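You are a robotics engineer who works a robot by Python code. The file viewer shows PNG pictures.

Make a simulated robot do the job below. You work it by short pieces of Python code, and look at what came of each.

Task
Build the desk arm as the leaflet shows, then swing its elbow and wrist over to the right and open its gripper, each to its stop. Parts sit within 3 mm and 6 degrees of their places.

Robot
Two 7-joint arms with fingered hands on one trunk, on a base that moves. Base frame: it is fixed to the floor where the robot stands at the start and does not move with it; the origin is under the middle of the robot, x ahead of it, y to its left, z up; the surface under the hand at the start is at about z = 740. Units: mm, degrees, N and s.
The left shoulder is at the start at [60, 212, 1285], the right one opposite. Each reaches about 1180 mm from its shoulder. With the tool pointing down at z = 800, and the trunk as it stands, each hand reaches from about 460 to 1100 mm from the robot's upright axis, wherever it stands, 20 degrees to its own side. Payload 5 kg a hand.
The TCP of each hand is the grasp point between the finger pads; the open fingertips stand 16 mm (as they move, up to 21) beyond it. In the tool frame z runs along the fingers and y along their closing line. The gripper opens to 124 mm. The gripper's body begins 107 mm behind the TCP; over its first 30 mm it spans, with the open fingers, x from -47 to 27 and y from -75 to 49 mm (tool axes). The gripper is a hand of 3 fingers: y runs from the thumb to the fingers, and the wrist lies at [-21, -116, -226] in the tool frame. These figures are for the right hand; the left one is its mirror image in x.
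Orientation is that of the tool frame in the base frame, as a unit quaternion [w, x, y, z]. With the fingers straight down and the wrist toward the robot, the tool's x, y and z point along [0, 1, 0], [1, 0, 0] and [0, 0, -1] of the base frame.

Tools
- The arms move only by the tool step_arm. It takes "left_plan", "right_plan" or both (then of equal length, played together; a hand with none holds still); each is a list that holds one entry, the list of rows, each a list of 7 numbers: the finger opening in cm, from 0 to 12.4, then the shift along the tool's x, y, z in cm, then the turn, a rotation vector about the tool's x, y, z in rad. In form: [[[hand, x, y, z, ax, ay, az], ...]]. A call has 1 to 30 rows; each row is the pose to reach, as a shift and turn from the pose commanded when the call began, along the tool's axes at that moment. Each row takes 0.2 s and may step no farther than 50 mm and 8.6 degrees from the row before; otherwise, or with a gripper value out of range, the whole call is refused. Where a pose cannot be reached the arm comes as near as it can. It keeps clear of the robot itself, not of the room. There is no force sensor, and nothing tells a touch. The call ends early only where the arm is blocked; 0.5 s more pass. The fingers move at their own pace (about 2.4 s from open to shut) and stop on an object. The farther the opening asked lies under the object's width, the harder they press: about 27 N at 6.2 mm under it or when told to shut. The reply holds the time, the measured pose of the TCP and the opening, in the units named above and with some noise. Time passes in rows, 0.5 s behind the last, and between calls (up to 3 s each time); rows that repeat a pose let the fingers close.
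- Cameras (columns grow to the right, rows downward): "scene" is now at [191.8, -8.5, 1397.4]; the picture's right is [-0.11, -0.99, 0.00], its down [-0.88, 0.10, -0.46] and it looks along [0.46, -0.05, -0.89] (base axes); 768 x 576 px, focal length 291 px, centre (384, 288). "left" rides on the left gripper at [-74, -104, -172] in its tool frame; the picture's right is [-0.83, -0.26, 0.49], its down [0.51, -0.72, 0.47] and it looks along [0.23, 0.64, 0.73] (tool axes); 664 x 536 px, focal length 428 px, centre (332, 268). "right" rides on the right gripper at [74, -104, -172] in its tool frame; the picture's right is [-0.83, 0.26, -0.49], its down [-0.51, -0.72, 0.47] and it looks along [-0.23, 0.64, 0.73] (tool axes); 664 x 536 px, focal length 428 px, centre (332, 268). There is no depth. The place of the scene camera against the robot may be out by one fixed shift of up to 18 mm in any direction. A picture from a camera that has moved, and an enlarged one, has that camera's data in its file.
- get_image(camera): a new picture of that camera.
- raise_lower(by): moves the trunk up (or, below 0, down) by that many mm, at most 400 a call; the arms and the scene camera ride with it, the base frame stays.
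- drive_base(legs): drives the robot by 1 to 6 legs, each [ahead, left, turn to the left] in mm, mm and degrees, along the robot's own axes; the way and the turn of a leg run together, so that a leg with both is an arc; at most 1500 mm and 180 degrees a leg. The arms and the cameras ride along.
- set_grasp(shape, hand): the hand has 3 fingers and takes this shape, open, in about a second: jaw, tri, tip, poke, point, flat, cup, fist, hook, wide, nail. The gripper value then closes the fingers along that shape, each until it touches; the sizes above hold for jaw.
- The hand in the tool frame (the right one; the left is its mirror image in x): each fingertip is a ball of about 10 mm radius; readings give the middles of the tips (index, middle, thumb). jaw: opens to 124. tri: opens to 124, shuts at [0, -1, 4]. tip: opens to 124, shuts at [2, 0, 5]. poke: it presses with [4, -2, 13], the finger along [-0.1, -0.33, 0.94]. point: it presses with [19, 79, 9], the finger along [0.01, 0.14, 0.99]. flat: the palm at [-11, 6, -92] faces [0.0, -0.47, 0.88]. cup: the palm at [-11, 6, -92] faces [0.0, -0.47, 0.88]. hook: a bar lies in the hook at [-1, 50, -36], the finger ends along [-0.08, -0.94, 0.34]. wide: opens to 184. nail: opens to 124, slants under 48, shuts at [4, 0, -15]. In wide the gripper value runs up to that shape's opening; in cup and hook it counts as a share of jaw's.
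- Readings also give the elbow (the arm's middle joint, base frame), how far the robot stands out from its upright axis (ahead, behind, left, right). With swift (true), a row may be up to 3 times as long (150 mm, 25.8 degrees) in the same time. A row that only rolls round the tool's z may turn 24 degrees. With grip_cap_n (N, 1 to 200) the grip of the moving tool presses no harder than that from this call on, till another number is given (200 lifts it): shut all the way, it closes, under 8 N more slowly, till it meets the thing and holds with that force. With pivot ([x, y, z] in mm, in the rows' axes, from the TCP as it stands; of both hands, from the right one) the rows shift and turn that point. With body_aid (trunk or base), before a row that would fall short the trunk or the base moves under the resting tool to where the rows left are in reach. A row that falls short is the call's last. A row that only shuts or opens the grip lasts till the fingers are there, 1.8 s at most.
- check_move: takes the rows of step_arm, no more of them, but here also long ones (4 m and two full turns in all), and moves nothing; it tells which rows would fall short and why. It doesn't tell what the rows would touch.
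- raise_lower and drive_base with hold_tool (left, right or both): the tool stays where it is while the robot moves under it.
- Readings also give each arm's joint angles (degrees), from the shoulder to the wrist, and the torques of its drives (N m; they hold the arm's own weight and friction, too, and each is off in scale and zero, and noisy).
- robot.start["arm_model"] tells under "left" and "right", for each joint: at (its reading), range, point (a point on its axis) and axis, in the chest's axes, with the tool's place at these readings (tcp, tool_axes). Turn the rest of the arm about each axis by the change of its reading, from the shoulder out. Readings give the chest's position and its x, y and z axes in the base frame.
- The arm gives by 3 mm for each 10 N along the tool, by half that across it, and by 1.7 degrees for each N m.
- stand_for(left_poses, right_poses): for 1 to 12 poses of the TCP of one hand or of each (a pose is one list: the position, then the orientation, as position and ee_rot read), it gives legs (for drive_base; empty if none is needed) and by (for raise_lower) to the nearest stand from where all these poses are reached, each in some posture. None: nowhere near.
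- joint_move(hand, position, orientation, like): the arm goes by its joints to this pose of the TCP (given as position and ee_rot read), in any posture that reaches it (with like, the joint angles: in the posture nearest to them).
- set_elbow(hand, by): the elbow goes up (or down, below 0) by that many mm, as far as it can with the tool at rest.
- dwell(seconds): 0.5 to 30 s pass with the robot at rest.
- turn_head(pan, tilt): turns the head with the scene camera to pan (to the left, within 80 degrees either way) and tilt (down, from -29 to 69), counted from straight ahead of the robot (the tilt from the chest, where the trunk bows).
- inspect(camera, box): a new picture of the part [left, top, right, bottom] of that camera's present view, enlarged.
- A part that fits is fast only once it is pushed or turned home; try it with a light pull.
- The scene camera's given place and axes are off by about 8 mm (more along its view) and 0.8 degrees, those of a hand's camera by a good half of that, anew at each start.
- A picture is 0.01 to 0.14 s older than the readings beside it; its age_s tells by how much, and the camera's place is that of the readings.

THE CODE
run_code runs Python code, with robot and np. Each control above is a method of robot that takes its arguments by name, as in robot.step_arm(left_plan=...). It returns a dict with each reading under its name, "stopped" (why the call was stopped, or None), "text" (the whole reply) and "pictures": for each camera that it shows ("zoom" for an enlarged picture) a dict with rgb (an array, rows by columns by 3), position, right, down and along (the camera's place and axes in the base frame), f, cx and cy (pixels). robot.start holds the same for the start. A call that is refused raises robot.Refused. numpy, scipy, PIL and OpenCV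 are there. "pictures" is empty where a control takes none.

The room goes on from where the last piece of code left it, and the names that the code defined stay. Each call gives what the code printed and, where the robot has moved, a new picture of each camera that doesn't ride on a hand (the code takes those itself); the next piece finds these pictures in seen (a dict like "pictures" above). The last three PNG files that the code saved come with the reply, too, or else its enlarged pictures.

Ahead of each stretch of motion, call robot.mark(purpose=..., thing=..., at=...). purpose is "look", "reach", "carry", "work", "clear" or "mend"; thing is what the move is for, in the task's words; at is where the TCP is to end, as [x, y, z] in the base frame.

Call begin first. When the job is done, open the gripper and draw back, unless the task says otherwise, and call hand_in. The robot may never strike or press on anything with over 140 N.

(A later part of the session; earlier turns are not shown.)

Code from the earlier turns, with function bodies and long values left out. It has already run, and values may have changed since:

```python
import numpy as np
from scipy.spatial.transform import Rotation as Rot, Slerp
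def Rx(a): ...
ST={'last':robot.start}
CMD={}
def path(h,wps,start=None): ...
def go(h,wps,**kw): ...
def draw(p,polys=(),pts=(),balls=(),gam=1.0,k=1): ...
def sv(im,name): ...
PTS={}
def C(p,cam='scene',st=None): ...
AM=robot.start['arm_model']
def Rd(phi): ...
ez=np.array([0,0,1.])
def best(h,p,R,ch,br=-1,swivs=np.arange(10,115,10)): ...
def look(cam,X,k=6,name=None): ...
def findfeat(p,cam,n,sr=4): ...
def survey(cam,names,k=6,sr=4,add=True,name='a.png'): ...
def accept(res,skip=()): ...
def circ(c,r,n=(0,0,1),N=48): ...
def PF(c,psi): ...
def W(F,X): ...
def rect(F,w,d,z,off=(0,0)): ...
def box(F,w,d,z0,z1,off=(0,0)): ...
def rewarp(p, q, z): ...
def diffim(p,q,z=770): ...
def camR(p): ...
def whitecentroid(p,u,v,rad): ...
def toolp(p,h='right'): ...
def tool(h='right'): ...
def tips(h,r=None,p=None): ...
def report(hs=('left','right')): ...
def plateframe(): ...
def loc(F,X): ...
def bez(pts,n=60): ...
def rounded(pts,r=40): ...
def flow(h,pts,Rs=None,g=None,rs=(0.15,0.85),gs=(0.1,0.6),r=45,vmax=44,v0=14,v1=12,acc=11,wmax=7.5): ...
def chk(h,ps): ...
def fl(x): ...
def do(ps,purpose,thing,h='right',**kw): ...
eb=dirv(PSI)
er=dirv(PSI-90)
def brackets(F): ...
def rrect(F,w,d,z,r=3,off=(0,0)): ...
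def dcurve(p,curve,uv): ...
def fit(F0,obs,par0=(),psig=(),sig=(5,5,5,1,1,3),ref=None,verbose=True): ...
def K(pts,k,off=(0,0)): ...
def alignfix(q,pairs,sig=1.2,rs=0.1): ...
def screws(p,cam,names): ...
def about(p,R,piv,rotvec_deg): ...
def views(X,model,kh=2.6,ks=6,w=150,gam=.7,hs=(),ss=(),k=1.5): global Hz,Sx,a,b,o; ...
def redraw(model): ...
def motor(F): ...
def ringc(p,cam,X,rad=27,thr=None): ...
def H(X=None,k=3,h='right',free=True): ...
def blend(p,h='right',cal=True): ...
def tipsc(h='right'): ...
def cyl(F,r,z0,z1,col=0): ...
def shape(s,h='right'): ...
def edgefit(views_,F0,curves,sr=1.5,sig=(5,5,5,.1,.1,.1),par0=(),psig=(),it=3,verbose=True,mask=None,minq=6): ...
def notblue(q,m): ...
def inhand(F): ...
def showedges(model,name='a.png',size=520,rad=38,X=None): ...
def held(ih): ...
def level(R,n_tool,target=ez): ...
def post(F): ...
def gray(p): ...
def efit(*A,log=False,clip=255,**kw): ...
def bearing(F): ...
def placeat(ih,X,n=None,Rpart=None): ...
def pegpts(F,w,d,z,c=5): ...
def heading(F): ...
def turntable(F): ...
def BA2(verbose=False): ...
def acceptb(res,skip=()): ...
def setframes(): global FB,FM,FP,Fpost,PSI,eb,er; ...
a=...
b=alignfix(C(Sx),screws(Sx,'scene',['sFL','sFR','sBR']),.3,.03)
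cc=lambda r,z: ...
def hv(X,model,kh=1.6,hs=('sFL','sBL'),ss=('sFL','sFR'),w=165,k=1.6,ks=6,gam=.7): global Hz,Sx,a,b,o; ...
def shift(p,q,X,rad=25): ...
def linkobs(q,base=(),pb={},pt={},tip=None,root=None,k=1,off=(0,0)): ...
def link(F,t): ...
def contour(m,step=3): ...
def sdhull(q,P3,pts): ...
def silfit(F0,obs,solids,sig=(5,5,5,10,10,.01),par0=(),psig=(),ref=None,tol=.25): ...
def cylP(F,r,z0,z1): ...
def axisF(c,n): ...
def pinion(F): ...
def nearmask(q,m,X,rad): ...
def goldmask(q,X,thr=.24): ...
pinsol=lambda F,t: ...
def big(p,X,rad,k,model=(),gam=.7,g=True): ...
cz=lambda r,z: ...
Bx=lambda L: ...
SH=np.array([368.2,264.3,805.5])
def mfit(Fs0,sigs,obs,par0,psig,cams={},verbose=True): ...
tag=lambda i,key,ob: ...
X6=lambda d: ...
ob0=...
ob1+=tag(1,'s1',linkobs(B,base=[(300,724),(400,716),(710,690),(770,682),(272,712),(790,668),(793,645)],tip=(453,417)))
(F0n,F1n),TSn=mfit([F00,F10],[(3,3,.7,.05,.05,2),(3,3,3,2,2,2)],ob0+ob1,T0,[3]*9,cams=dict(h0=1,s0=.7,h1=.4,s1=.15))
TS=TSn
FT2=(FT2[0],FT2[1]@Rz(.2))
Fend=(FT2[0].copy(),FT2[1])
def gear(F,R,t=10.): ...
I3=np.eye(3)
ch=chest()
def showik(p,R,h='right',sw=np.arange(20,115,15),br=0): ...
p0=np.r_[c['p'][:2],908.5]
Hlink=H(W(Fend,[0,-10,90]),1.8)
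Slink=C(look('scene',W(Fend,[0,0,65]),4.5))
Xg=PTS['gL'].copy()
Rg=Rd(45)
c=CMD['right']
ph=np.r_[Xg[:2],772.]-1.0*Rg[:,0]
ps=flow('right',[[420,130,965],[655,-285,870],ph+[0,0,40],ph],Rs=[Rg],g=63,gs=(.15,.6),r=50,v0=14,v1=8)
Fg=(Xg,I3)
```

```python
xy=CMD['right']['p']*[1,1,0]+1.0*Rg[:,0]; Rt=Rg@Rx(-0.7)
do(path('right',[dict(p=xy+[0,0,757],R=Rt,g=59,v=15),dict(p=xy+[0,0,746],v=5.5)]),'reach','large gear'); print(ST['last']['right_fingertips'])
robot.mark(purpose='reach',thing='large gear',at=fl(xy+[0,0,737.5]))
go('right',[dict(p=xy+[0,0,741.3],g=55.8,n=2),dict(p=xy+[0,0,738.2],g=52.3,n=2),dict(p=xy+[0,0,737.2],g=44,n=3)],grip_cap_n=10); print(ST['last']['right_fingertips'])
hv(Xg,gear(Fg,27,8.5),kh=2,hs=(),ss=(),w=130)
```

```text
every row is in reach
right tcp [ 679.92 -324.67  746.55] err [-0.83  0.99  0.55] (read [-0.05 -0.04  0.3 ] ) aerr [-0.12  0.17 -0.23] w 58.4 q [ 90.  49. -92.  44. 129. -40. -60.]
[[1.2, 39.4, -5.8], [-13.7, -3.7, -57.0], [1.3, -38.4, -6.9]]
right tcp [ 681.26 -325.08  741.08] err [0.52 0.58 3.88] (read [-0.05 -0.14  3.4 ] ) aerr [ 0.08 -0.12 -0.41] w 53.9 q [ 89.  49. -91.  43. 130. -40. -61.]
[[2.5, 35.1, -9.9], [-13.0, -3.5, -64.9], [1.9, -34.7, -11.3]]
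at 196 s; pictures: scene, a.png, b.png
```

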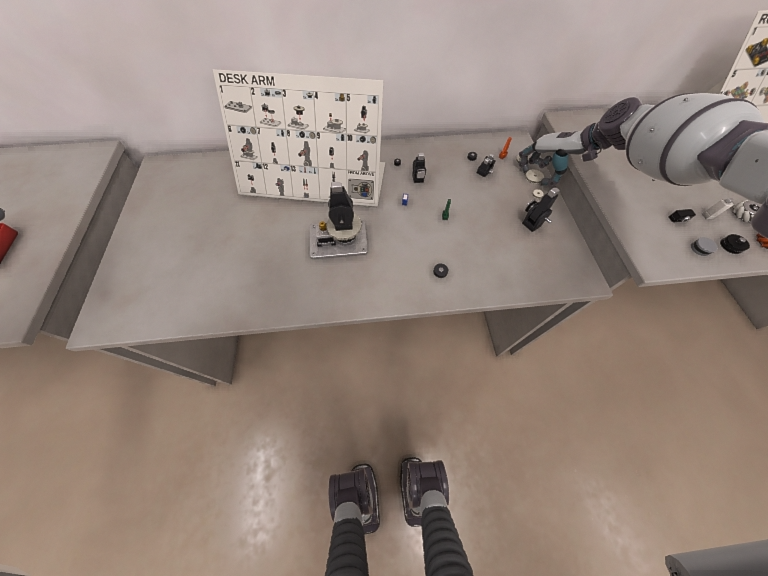

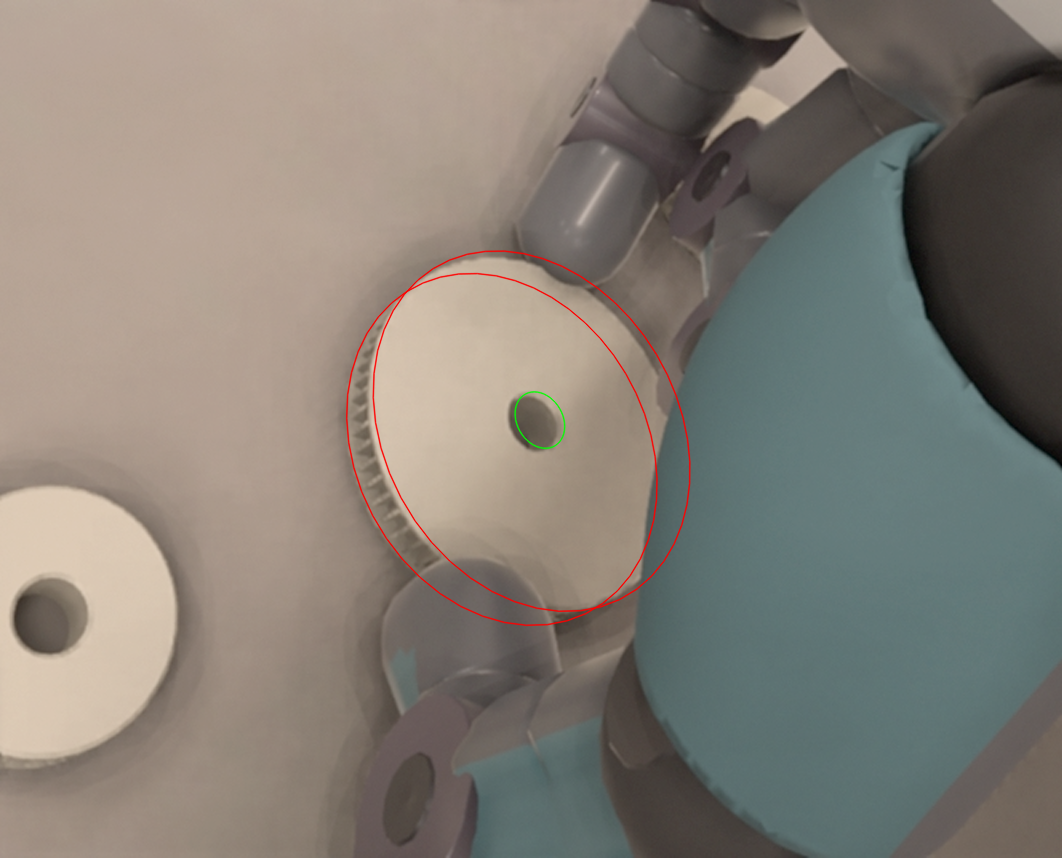

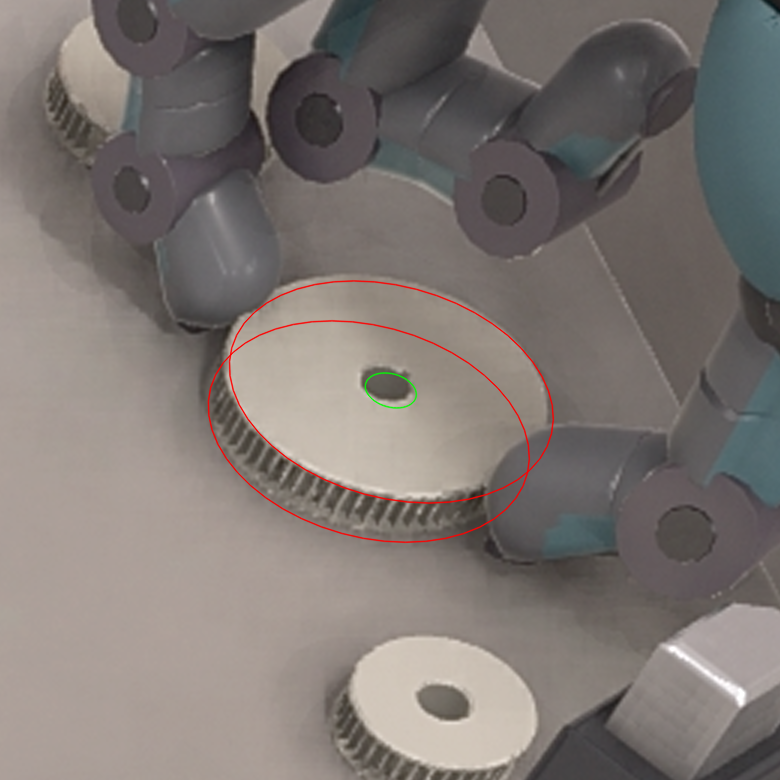

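```python
Sax=C(look('scene',W(Fend,[0,-20,45]),6)); Spk=C(look('scene',W(Fend,[0,0,110]),6))
do(path('right',[dict(p=xy+[0,0,742],n=1),dict(p=xy+[0,0,774],v=8)]),'carry','large gear'); print(ST['last']['right_fingertips'])
c=CMD['right']; Fg=(c['p']+c['R']@[1.5,0,-8],I3)
hv(Fg[0],gear(Fg,27,8.5),kh=2,hs=(),ss=(),w=130)
```

```text
every row is in reach
right tcp [ 679.4  -325.65  775.26] err [-1.35  0.02  1.26] (read [-1.45  1.16  0.2 ] ) aerr [-0.2   0.15 -0.29] w 53.0 q [ 93.  52. -94.  48. 128. -40. -56.]
[[2.5, 35.1, -9.9], [-13.0, -3.5, -64.9], [2.8, -35.1, -12.5]]
at 197 s; pictures: scene, a.png, b.png
```

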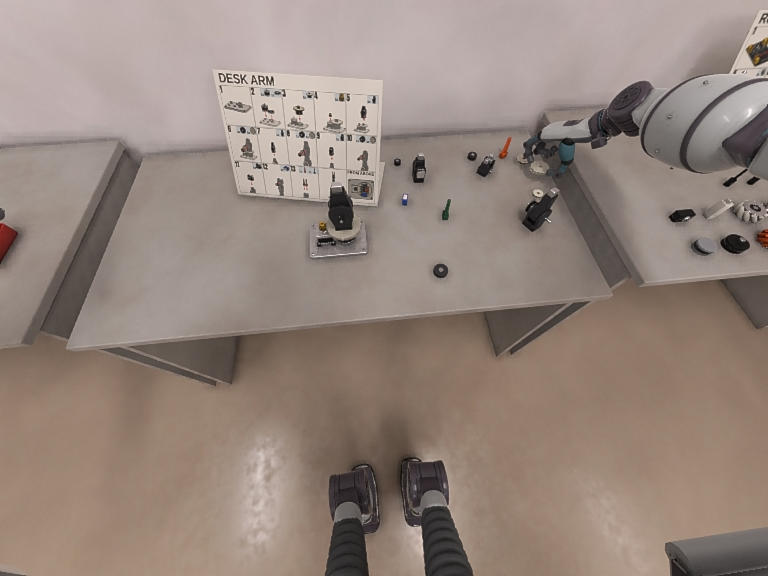

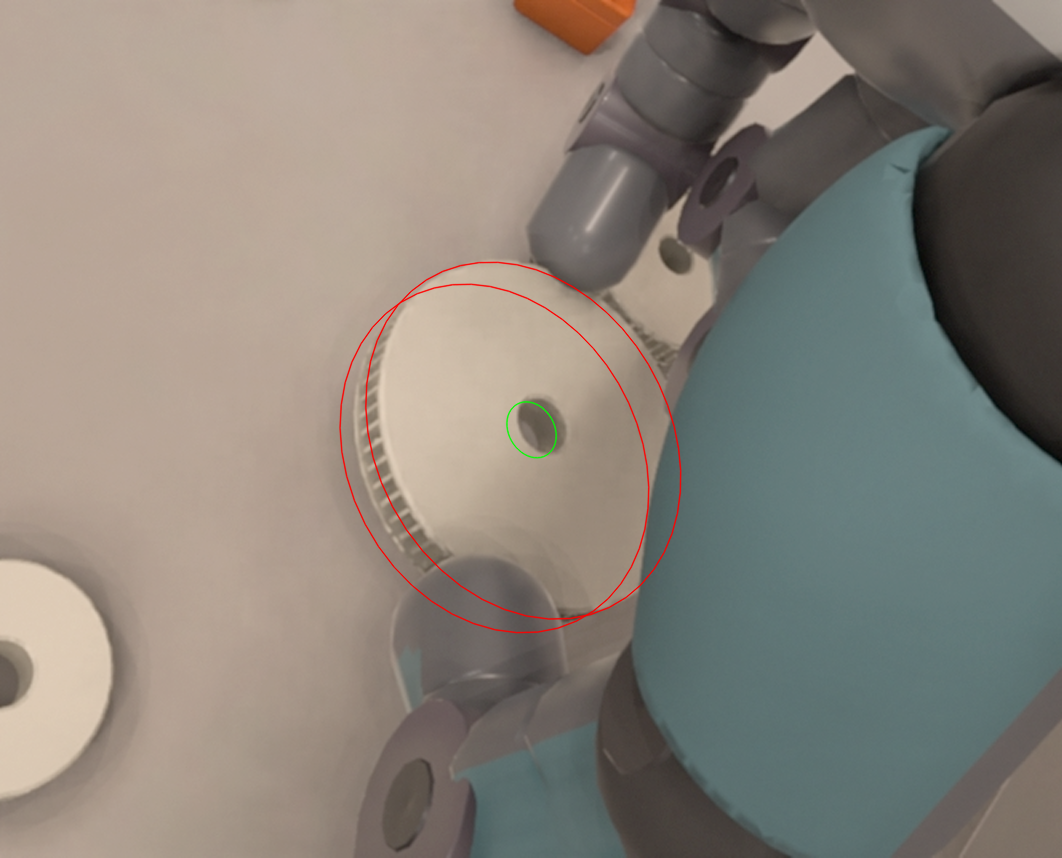

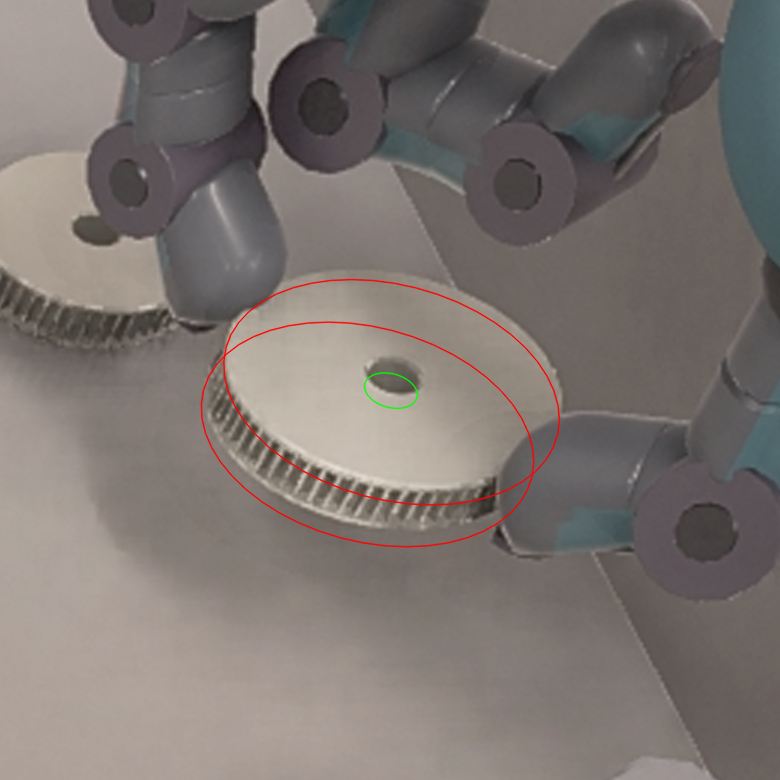

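```python
Hl=alignfix(Hlink,[(PTS[n],findfeat2) for n,findfeat2 in ()],1,.1) if 0 else Hlink
A=big(Hlink,W(Fend,[0,-15,65]),135,3.7); B=big(Sax,W(Fend,[0,-25,35]),83,6); B2=big(Spk,W(Fend,[0,0,115]),62,8)
sv(draw(A,[],gam=.45),'a.png'); sv(draw(B,[],gam=.45),'b.png'); sv(draw(B2,[],gam=.5),'c.png')
```

```text
at 197 s; pictures: a.png, b.png, c.png
```

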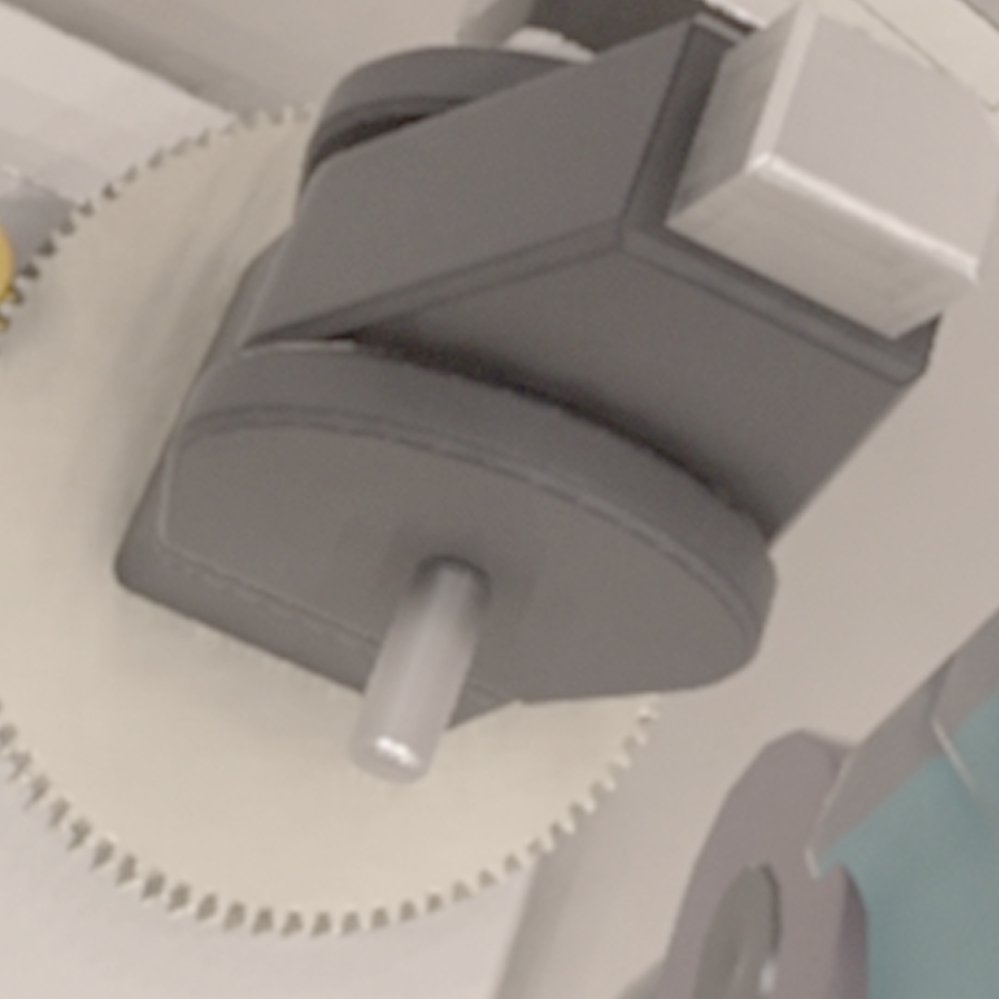

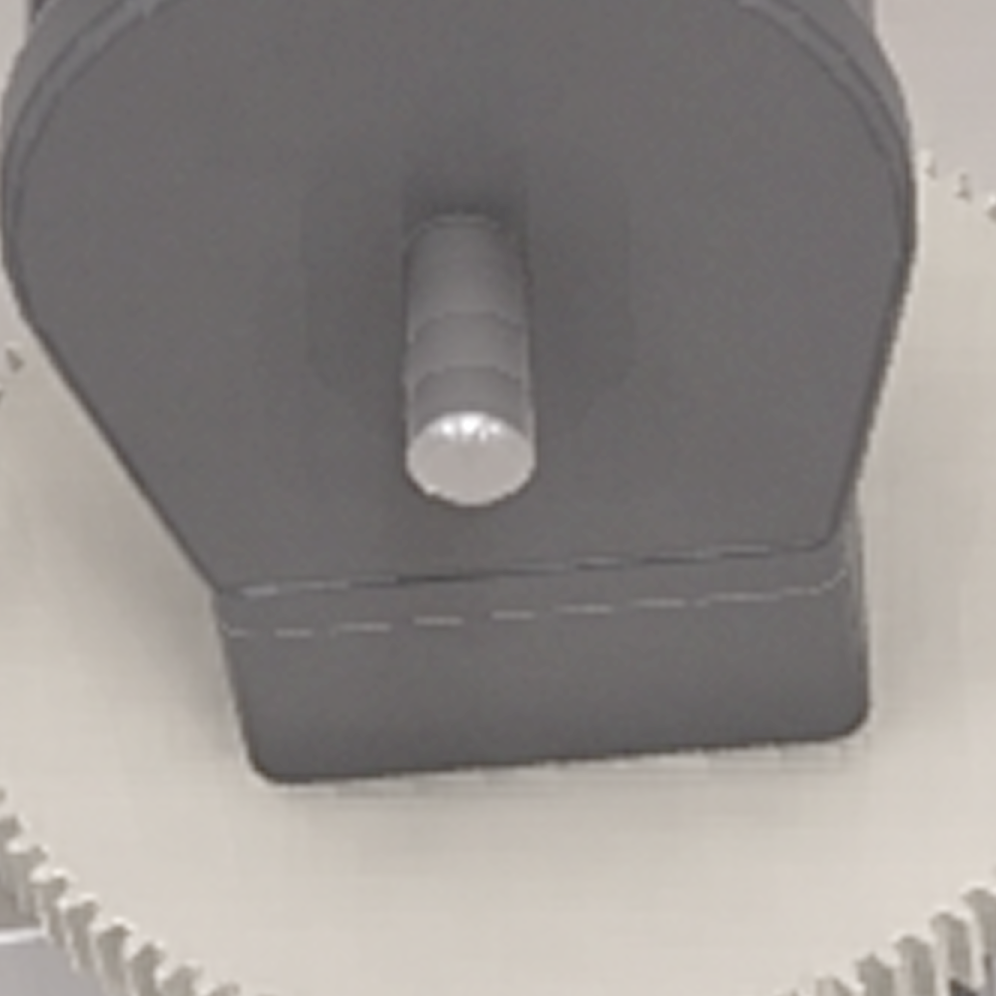

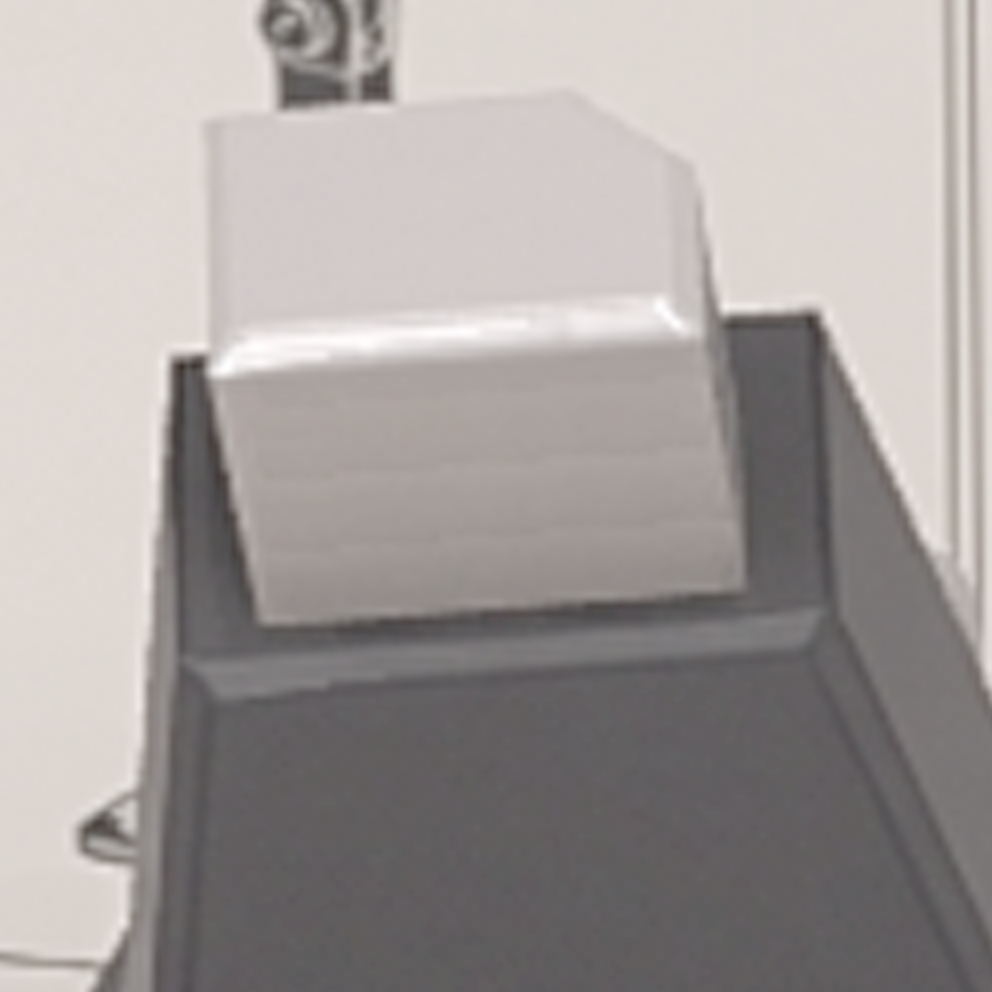

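```python
Aal=alignfix(A,[(circ(FT2[0],44.7,ez,200),[(250,116),(170,148),(83,208),(33,263)]),(circ(FT2[0]-[0,0,7.7],44.7,ez,200),[(100,868),(205,917),(300,937),(410,916),(520,866),(600,800)])],1.2,.1)
ob2=tag(2,'h2',linkobs(Aal,base=[(243,275),(150,485),(122,548),(115,572),(128,590),(200,622),(280,657),(360,692)],tip=(388,757),pb={0:(668,224),1:(893,338),4:(722,55)},pt={0:(752,165),1:(977,278)}))
ob2+=tag(2,'s2',linkobs(B,base=[(262,778),(290,784),(560,760),(830,738),(860,728),(869,700)],tip=(471,458))+linkobs(B2,pb={0:(261,626),1:(746,588)},pt={0:(210,380),1:(705,340),4:(206,122),3:(565,90),2:(695,165)}))
(F0n,F1n,FS),TS=mfit([F0n,F1n,Fend],[(3,3,.7,.05,.05,2),(3,3,3,2,2,2),(.5,.5,.5,.5,1,1)],ob0+ob1+ob2,TS,[3]*9,cams=dict(h0=1,s0=.7,h1=.4,s1=.15,h2=.5,s2=.15))
print('rel',loc(FT2,FS[0]),np.degrees(Rot.from_matrix(FT2[1].T@FS[1]).as_rotvec()))
AXS=W(FS,[0,-TS[3],TS[2]]); print(AXS)
def Rax(n,roll):
    """tool z along n (toward the link), roll 0 = thumb up, 90 = thumb right"""
    z=np.array(n,float)/np.linalg.norm(n); r=np.cross(z,ez); r/=np.linalg.norm(r); u=np.cross(r,z); y=-(np.cos(np.radians(roll))*u+np.sin(np.radians(roll))*r); return np.stack([np.cross(y,z),y,z],1)
R1=Rax(FS[1][:,1],62); p1=AXS-9*FS[1][:,1]-R1@[1.5,0,-1.5]; c=CMD['right']
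ps=flow('right',[np.r_[c['p'][:2],880],[560,-150,905],p1-75*eb+40*er+[0,0,15],p1-35*eb,p1],Rs=[R1],rs=(.18,.88),r=55,v0=10,v1=7,vmax=38,acc=7,wmax=6.5)
print(len(ps)); chk('right',ps)
for p,R,g in ps[::2]: print(np.round(p),'wrist',np.round(p+R@[-21,-116,-226]),'cam',np.round(p+R@[74,-104,-172]))
```

```text
cam shift [-1.87  0.87 -1.61  0.09  0.05  0.  ] res [-0.15 -0.16  0.21  0.42 -0.   -0.39  0.19 -0.48  0.05  0.87]
pose 0 [ 595.54 -228.5   740.46] head 13.47 axis [ 0.04  0.05 57.3 ] sd [0.87 0.78 0.61 0.05 0.05 0.21]
pose 1 [379.62 213.68 821.73] head 13.6 axis [ 1.17  0.24 57.29] sd [0.2  0.51 0.63 0.16 0.11 0.22]
pose 2 [380.27 212.95 803.04] head 12.89 axis [-0.07 -0.02 57.3 ] sd [0.21 0.49 0.57 0.13 0.08 0.23]
par [ 43.15  39.36  53.15  37.9  115.03  21.73  16.05 130.98   4.77] sd [0.19 0.34 0.29 0.19 0.25 0.13 0.12 0.23 0.18]
cams {'h0': array([ 0.28, -1.14,  1.43]), 's0': array([-0.14,  0.46, -0.42]), 'h1': array([-0.17,  0.14, -0.09]), 's1': array([ 0.02, -0.02,  0.01]), 'h2': array([ 0.87, -0.33,  0.57]), 's2': array([-0.08,  0.01, -0.07])}
res [-0.02 -0.28 -0.04 -0.08 -0.05  0.19  0.33  0.03  0.03  0.02 -0.19  1.52  0.44  0.11  0.2  -0.21  0.26 -0.   -0.18 -0.33 -0.09  0.58  1.23 -0.08 -0.18  0.18
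  0.22 -0.07 -0.32  0.06 -0.15 -0.09 -0.02 -0.01 -0.1  -0.14  0.02 -0.18 -0.28 -0.23 -0.13  0.75  0.2   0.16  0.09 -0.12 -0.01  0.02  0.01 -0.04  0.    0.1
 -0.05 -0.03 -0.01  0.03 -0.04 -0.   -0.06 -0.03 -0.45 -0.23  0.28  0.38 -0.09 -0.04  0.17 -0.   -0.12 -0.    0.27  0.11 -0.1  -0.01  0.01  0.21  0.04  0.18
  0.   -0.04 -0.01 -0.07 -0.01  0.    0.01 -0.03 -0.34 -0.23 -0.74  0.59 -0.33 -0.68  0.23  0.2   0.75  0.16  0.11  0.02 -0.04 -0.12 -0.04  0.14  0.2   0.12
  0.03  0.29  0.22 -0.16  0.24  0.18 -0.13 -0.25 -0.02 -0.04 -0.03  0.87  0.14 -0.24 -0.29]
rel [-0.13  0.49  0.57] [0.07 0.01 0.01]
[343.27 204.48 856.14]
28
every row is in reach
[ 681. -326.  787.] wrist [ 612. -424. 1012.] cam [ 553. -348.  958.]
[ 680. -325.  835.] wrist [ 611. -424. 1060.] cam [ 553. -348. 1006.]
[ 656. -290.  885.] wrist [ 587. -388. 1109.] cam [ 529. -312. 1055.]
[ 620. -238.  893.] wrist [ 531. -327. 1114.] cam [ 473. -262. 1047.]
[ 586. -187.  900.] wrist [ 472. -269. 1113.] cam [ 419. -218. 1031.]
[ 548. -139.  902.] wrist [ 411. -217. 1103.] cam [ 367. -180. 1009.]
[506. -94. 899.] wrist [ 348. -173. 1083.] cam [ 316. -150.  980.]
[463. -50. 894.] wrist [ 287. -133. 1059.] cam [ 270. -123.  950.]
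[421.  -6. 889.] wrist [ 231.  -98. 1032.] cam [231. -99. 923.]
[378.  38. 884.] wrist [ 179.  -66. 1005.] cam [197. -76. 898.]
[335.  82. 880.] wrist [133. -36. 979.] cam [170. -54. 877.]
[293. 126. 875.] wrist [ 92.  -9. 953.] cam [147. -30. 860.]
[292. 181. 862.] wrist [ 93.  40. 935.] cam [153.  19. 845.]
[326. 201. 857.] wrist [126.  61. 930.] cam [186.  40. 841.]
at 197 s; pictures: scene
```

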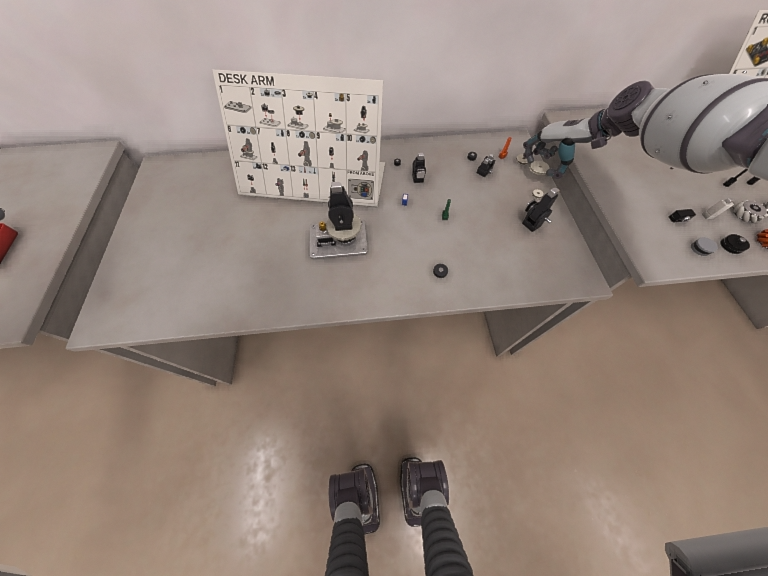

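```python
do(ps,'carry','large gear'); print(ST['last']['right_fingertips'])
c=CMD['right']; Fg=(c['p']+c['R']@[1.5,0,-10],c['R']@Rx(180))
axle=lambda F,t:[(circ(W(F,[0,-y,t[2]]),4,F[1][:,1]),3) for y in (t[3],t[1]/2-1.5)]
hv(Fg[0]+10*eb,gear(Fg,27,8.5)+axle(FS,TS),kh=2,hs=(),ss=('sFR',),w=150)
```

```text
every row is in reach
right tcp [336.1  203.26 859.87] err [ 0.3  -0.23  2.41] (read [-0.3  -1.29  0.45] ) aerr [-0.   -0.02 -0.03] w 52.0 q [  88.   35. -112.  119.  -30.  -59.  -10.]
[[2.1, 34.3, -10.6], [-13.0, -3.5, -64.9], [2.0, -34.0, -12.9]]
miss sFR
at 204 s; pictures: scene, a.png, b.png
```

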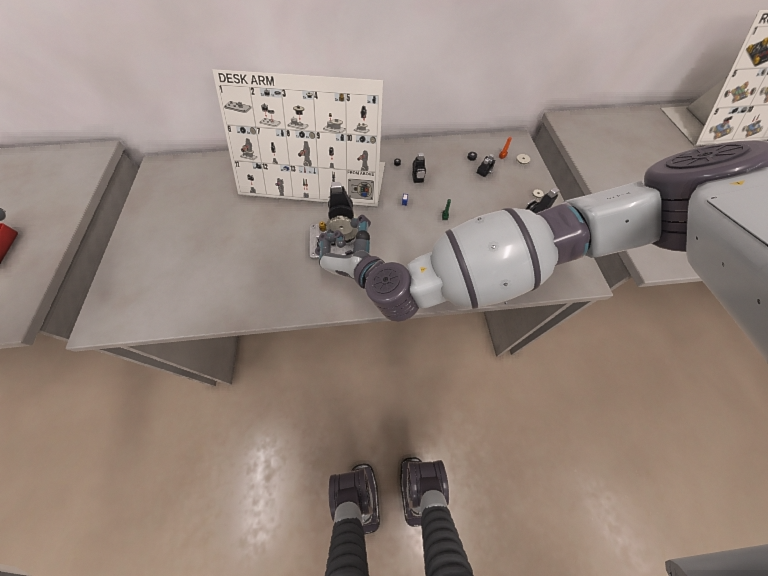

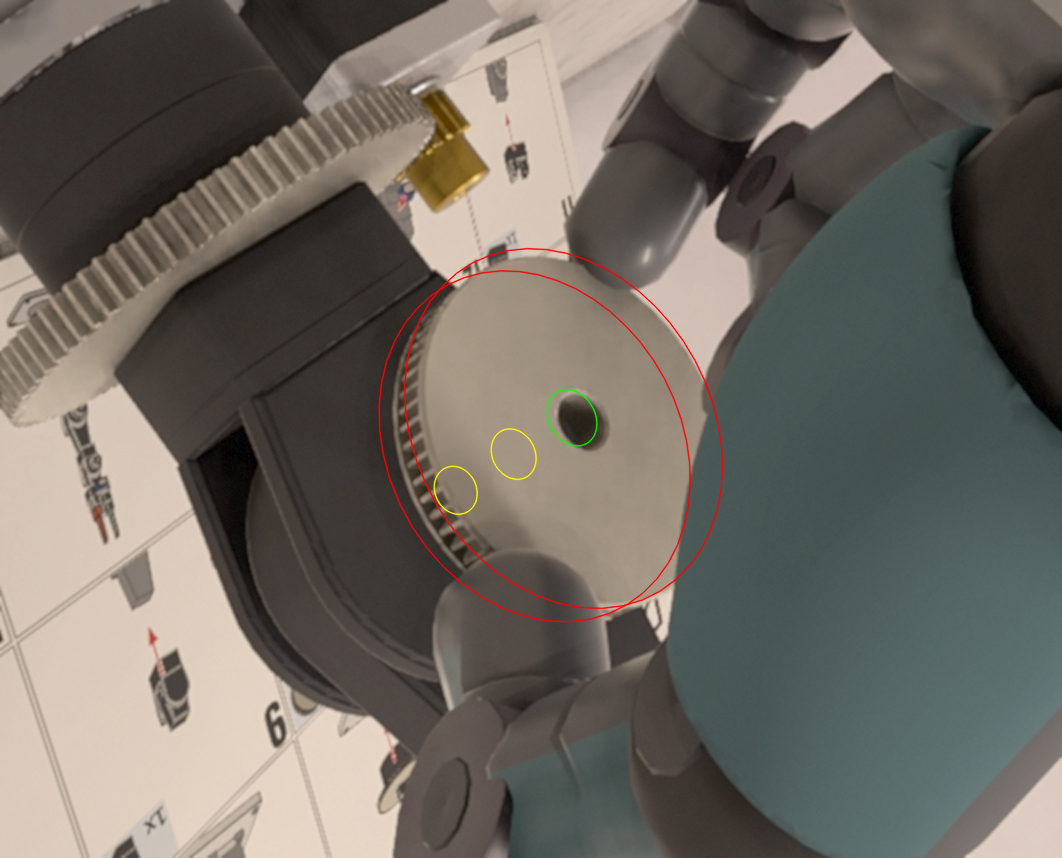

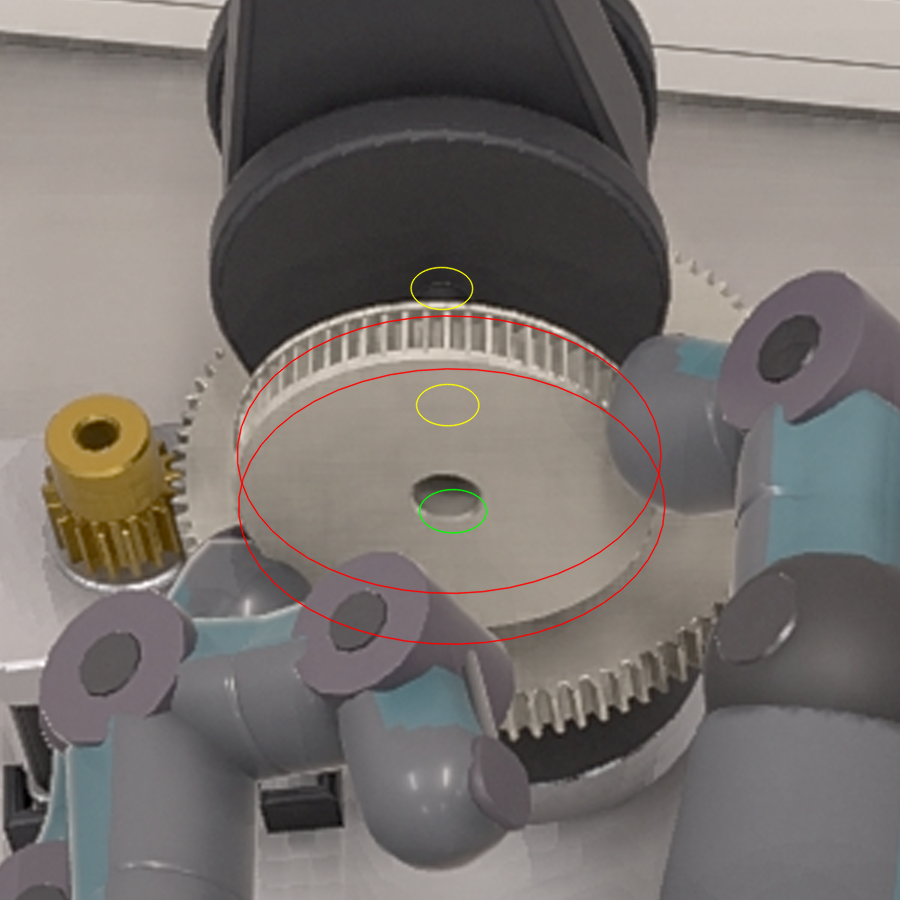

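```python
def cheek(F,t,R,y): return circ(W(F,[0,-y,t[2]]),R,F[1][:,1],120)
A=big(a,Fg[0]+3*eb,125,4); B=big(b,Fg[0]+3*eb,83,6)
sv(draw(A,[],gam=.8),'a.png'); sv(draw(B,[],gam=.9),'b.png')
Aw=H(W(FS,[10,-10,15]),1.7)
sv(draw(Aw,link(FS,TS)+turntable(FT2)[:2]+pinion((np.r_[SH[:2],812.2],I3)),gam=.45,k=2),'c.png')
```

```text
at 204 s; pictures: a.png, b.png, c.png
```

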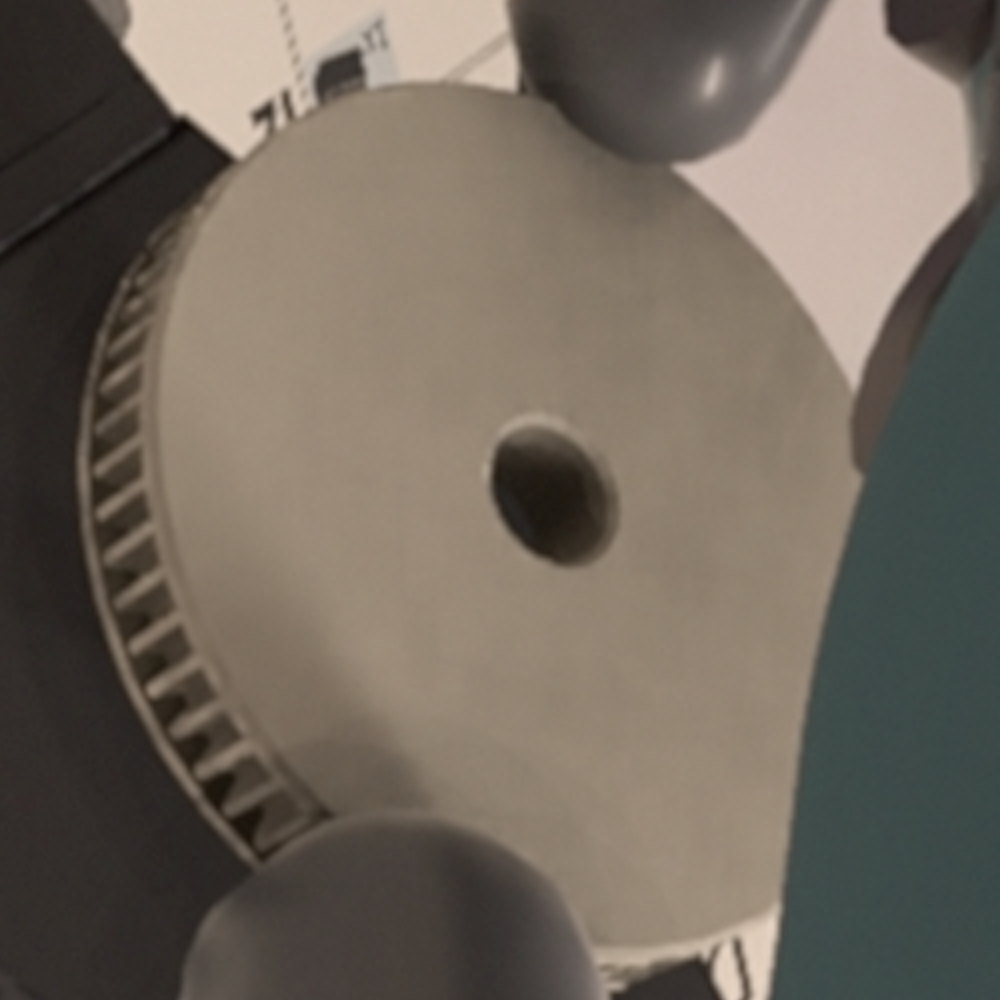

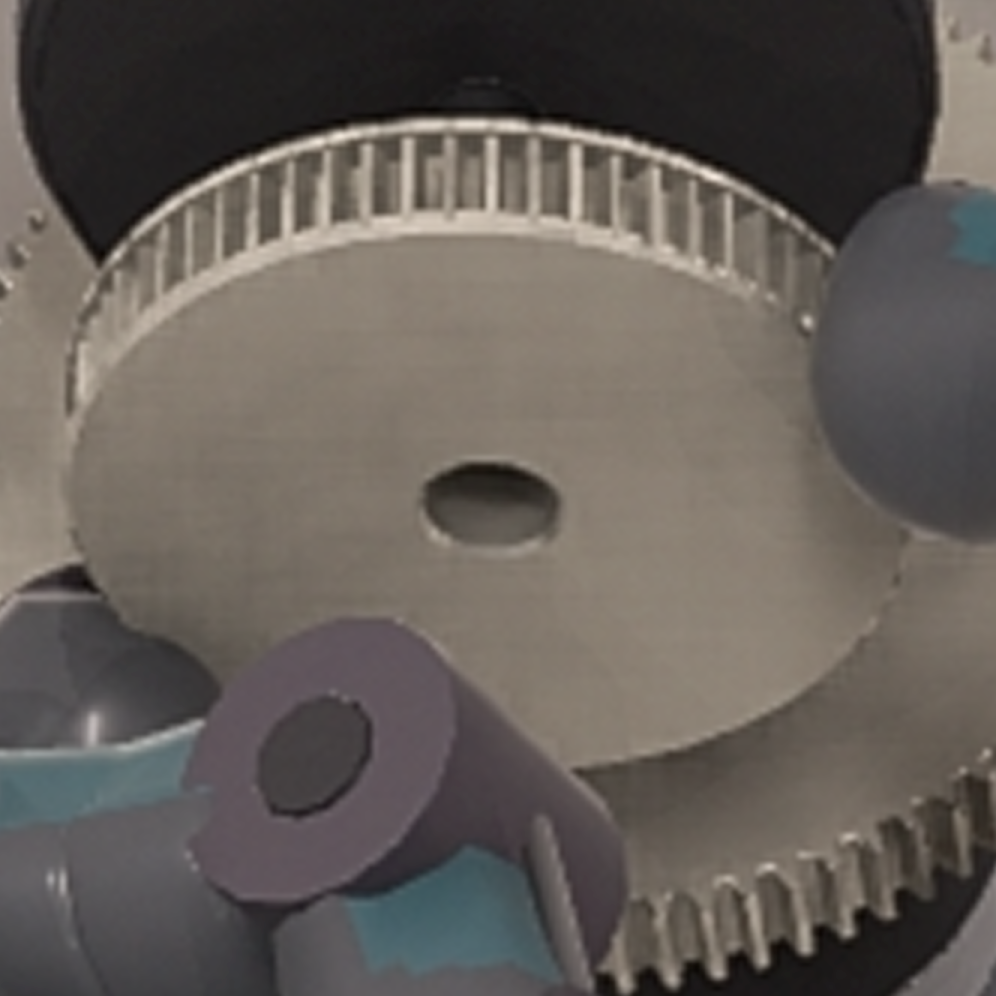

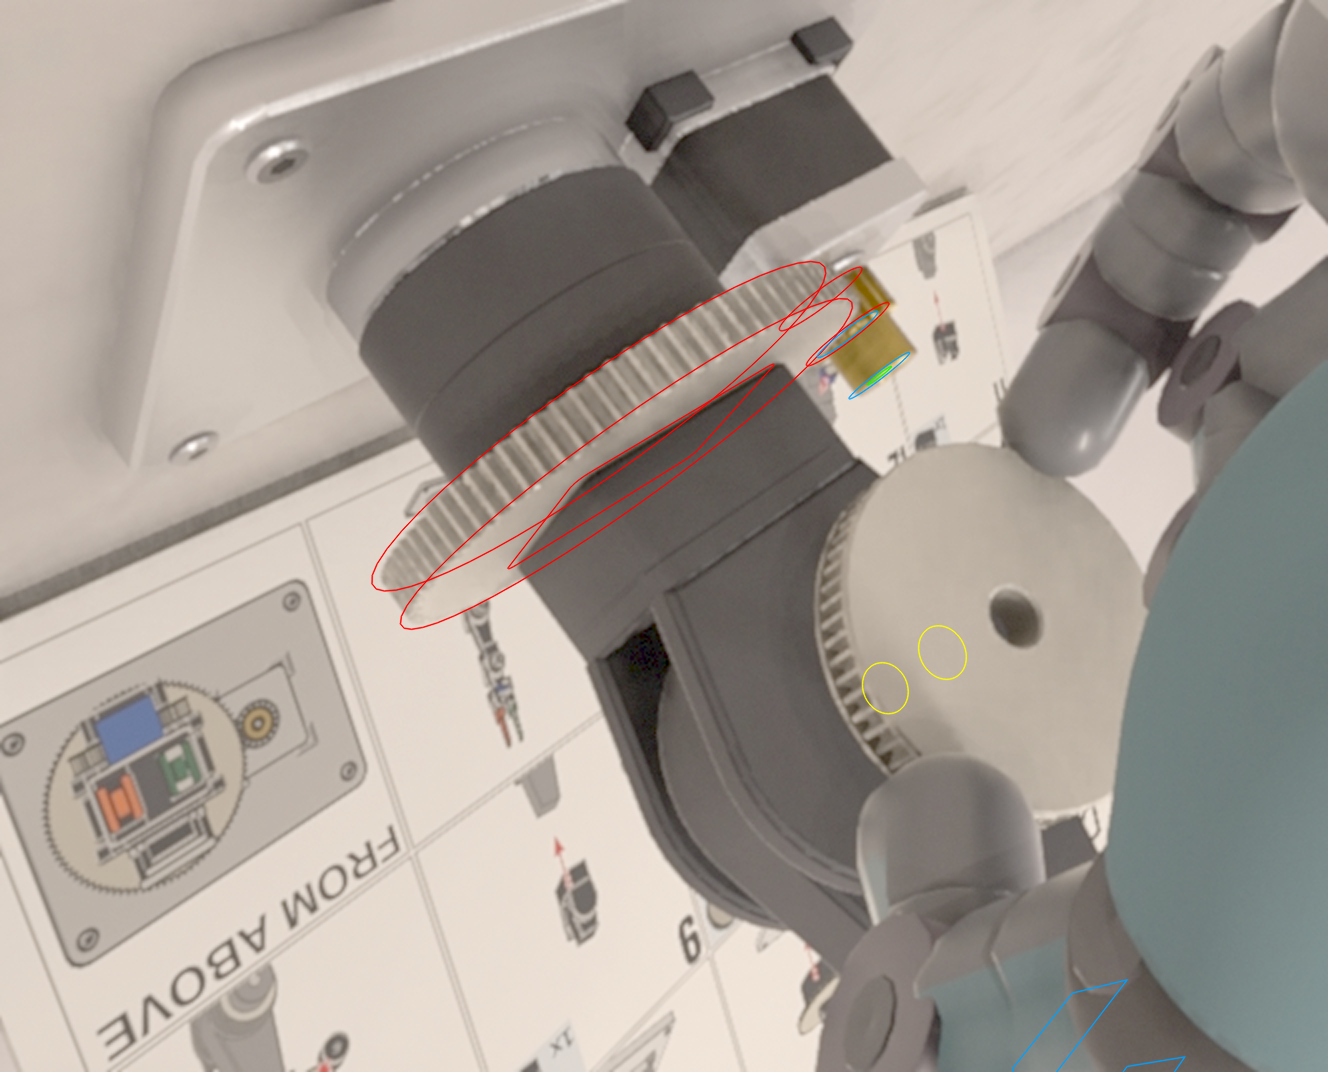

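```python
def camfix(src,dst,q):
    """apply to picture q the correction that took src to dst"""
    M=lambda z:np.stack([z['right'],z['down'],z['along']],1); Q=M(dst)@M(src).T; z=dict(q)
    z.update(position=q['position']+dst['position']-src['position'],right=Q@q['right'],down=Q@q['down'],along=Q@q['along']); return z
k2=lambda L:[(u/2,v/2) for u,v in L]
Aw2=alignfix(Aw,[(circ(FT2[0]-[0,0,7.9],44.6,ez,200),k2([(420,520),(500,447),(600,378),(700,312),(790,268),(381,578)])),
  (circ(FT2[0],44.6,ez,200),k2([(410,612),(418,626),(455,615),(857,305)])),
  (rrect(FS,TS[0],TS[1],0,2.5),k2([(518,568),(781,366),(580,484),(680,420),(545,528)])),
  (PTS['sFR'],k2([(281,162)])[0]),(PTS['sBR'],k2([(196,445)])[0])],1.2,.12)
A2=camfix(Aw,Aw2,A)
gz=lambda dr,z:(lambda F,p:circ(W(F,[0,0,z(p) if callable(z) else z]),p[0]+dr,F[1][:,2],120))
back=lambda p:-p[1]+.4
obs=[(A2,gz(0,-.4),[(260,145),(330,102),(420,83),(500,93),(700,188),(770,262),(845,380),(620,947),(700,938),(770,908)]),
     (A2,gz(-.4,0),[(160,340),(158,450),(180,560),(225,680),(300,785)]),
     (A2,gz(0,back),[(150,238),(100,330),(78,460),(95,590),(150,725),(230,835)]),
     (A2,lambda F,p:F[0],[(553,490)]*2),
     (B,gz(0,back),[(120,243),(200,183),(320,137),(460,118),(600,133),(720,178),(820,240)]),
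     (B,gz(-.4,0),[(130,345),(230,277),(350,243),(470,235),(600,250),(720,290)]),
     (B,gz(0,-.4),[(68,500),(90,585),(620,765),(720,740),(810,688),(880,615)]),
     (B,lambda F,p:F[0],[(492,505)]*2)]
Fq,pq=fit(Fg,obs,[27,8.5],[1,1],sig=(3,3,3,10,10,.01),ref=Fg)
FAX=(AXS,FS[1])
print('lead face',loc(FAX,W(Fq,[0,0,-pq[1]])),'axis',FS[1].T@-Fq[1][:,2]*57.3)
```

```text
cam shift [ 0.38 -0.54 -1.95 -0.05 -0.47 -0.04] res [-0.25 -0.06 -0.73 -0.25 -0.03 -0.27  0.07 -0.01 -0.01 -0.39  0.4   0.05  0.17  0.51  0.02  0.28  1.13  0.02  2.09]
pos [327.44 202.12 856.49] loc [-0.91 -0.92 -1.55] rot [ 1.63 -2.28  0.  ] par [26.64  9.27] sd [0.08 0.11 0.14 0.44 0.31 0.01 0.09 0.19]
res mm [-0.01 -0.   -0.07 -0.29  0.23  0.22  0.31 -0.76 -0.41 -0.03  0.31  0.11 -0.04  0.14 -0.05  0.11  0.08 -0.03 -0.24 -0.48 -0.67 -0.31  0.15 -0.31  0.15  0.15
 -0.01 -0.06  0.12  0.2   0.06  0.38  0.15  0.16 -0.05 -0.15 -0.07  0.11 -0.47 -0.14 -0.2   0.11  0.11  0.37 -0.58  0.7  -0.58  0.7 ]
lead face [-0.83 -6.69  0.17] axis [ 2.51 57.23 -1.24]
at 204 s; pictures: none, as the robot has not moved
```

```python
md=[(cheek(FS,TS,29.5,y),c) for y,c in ((18.2,1),(12,2),(-18.2,3))]+gear(Fq,pq[0],pq[1])+axle(FS,TS)+link(FS,TS)[:1]
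Ak=big(Aw2,W(FS,[10,-15,50]),165,3.2); Bk=big(b,W(FS,[0,-30,55]),105,5)
sv(draw(Ak,md,gam=.4),'a.png'); sv(draw(Bk,md,gam=.5),'b.png')
```

```text
at 204 s; pictures: a.png, b.png
```

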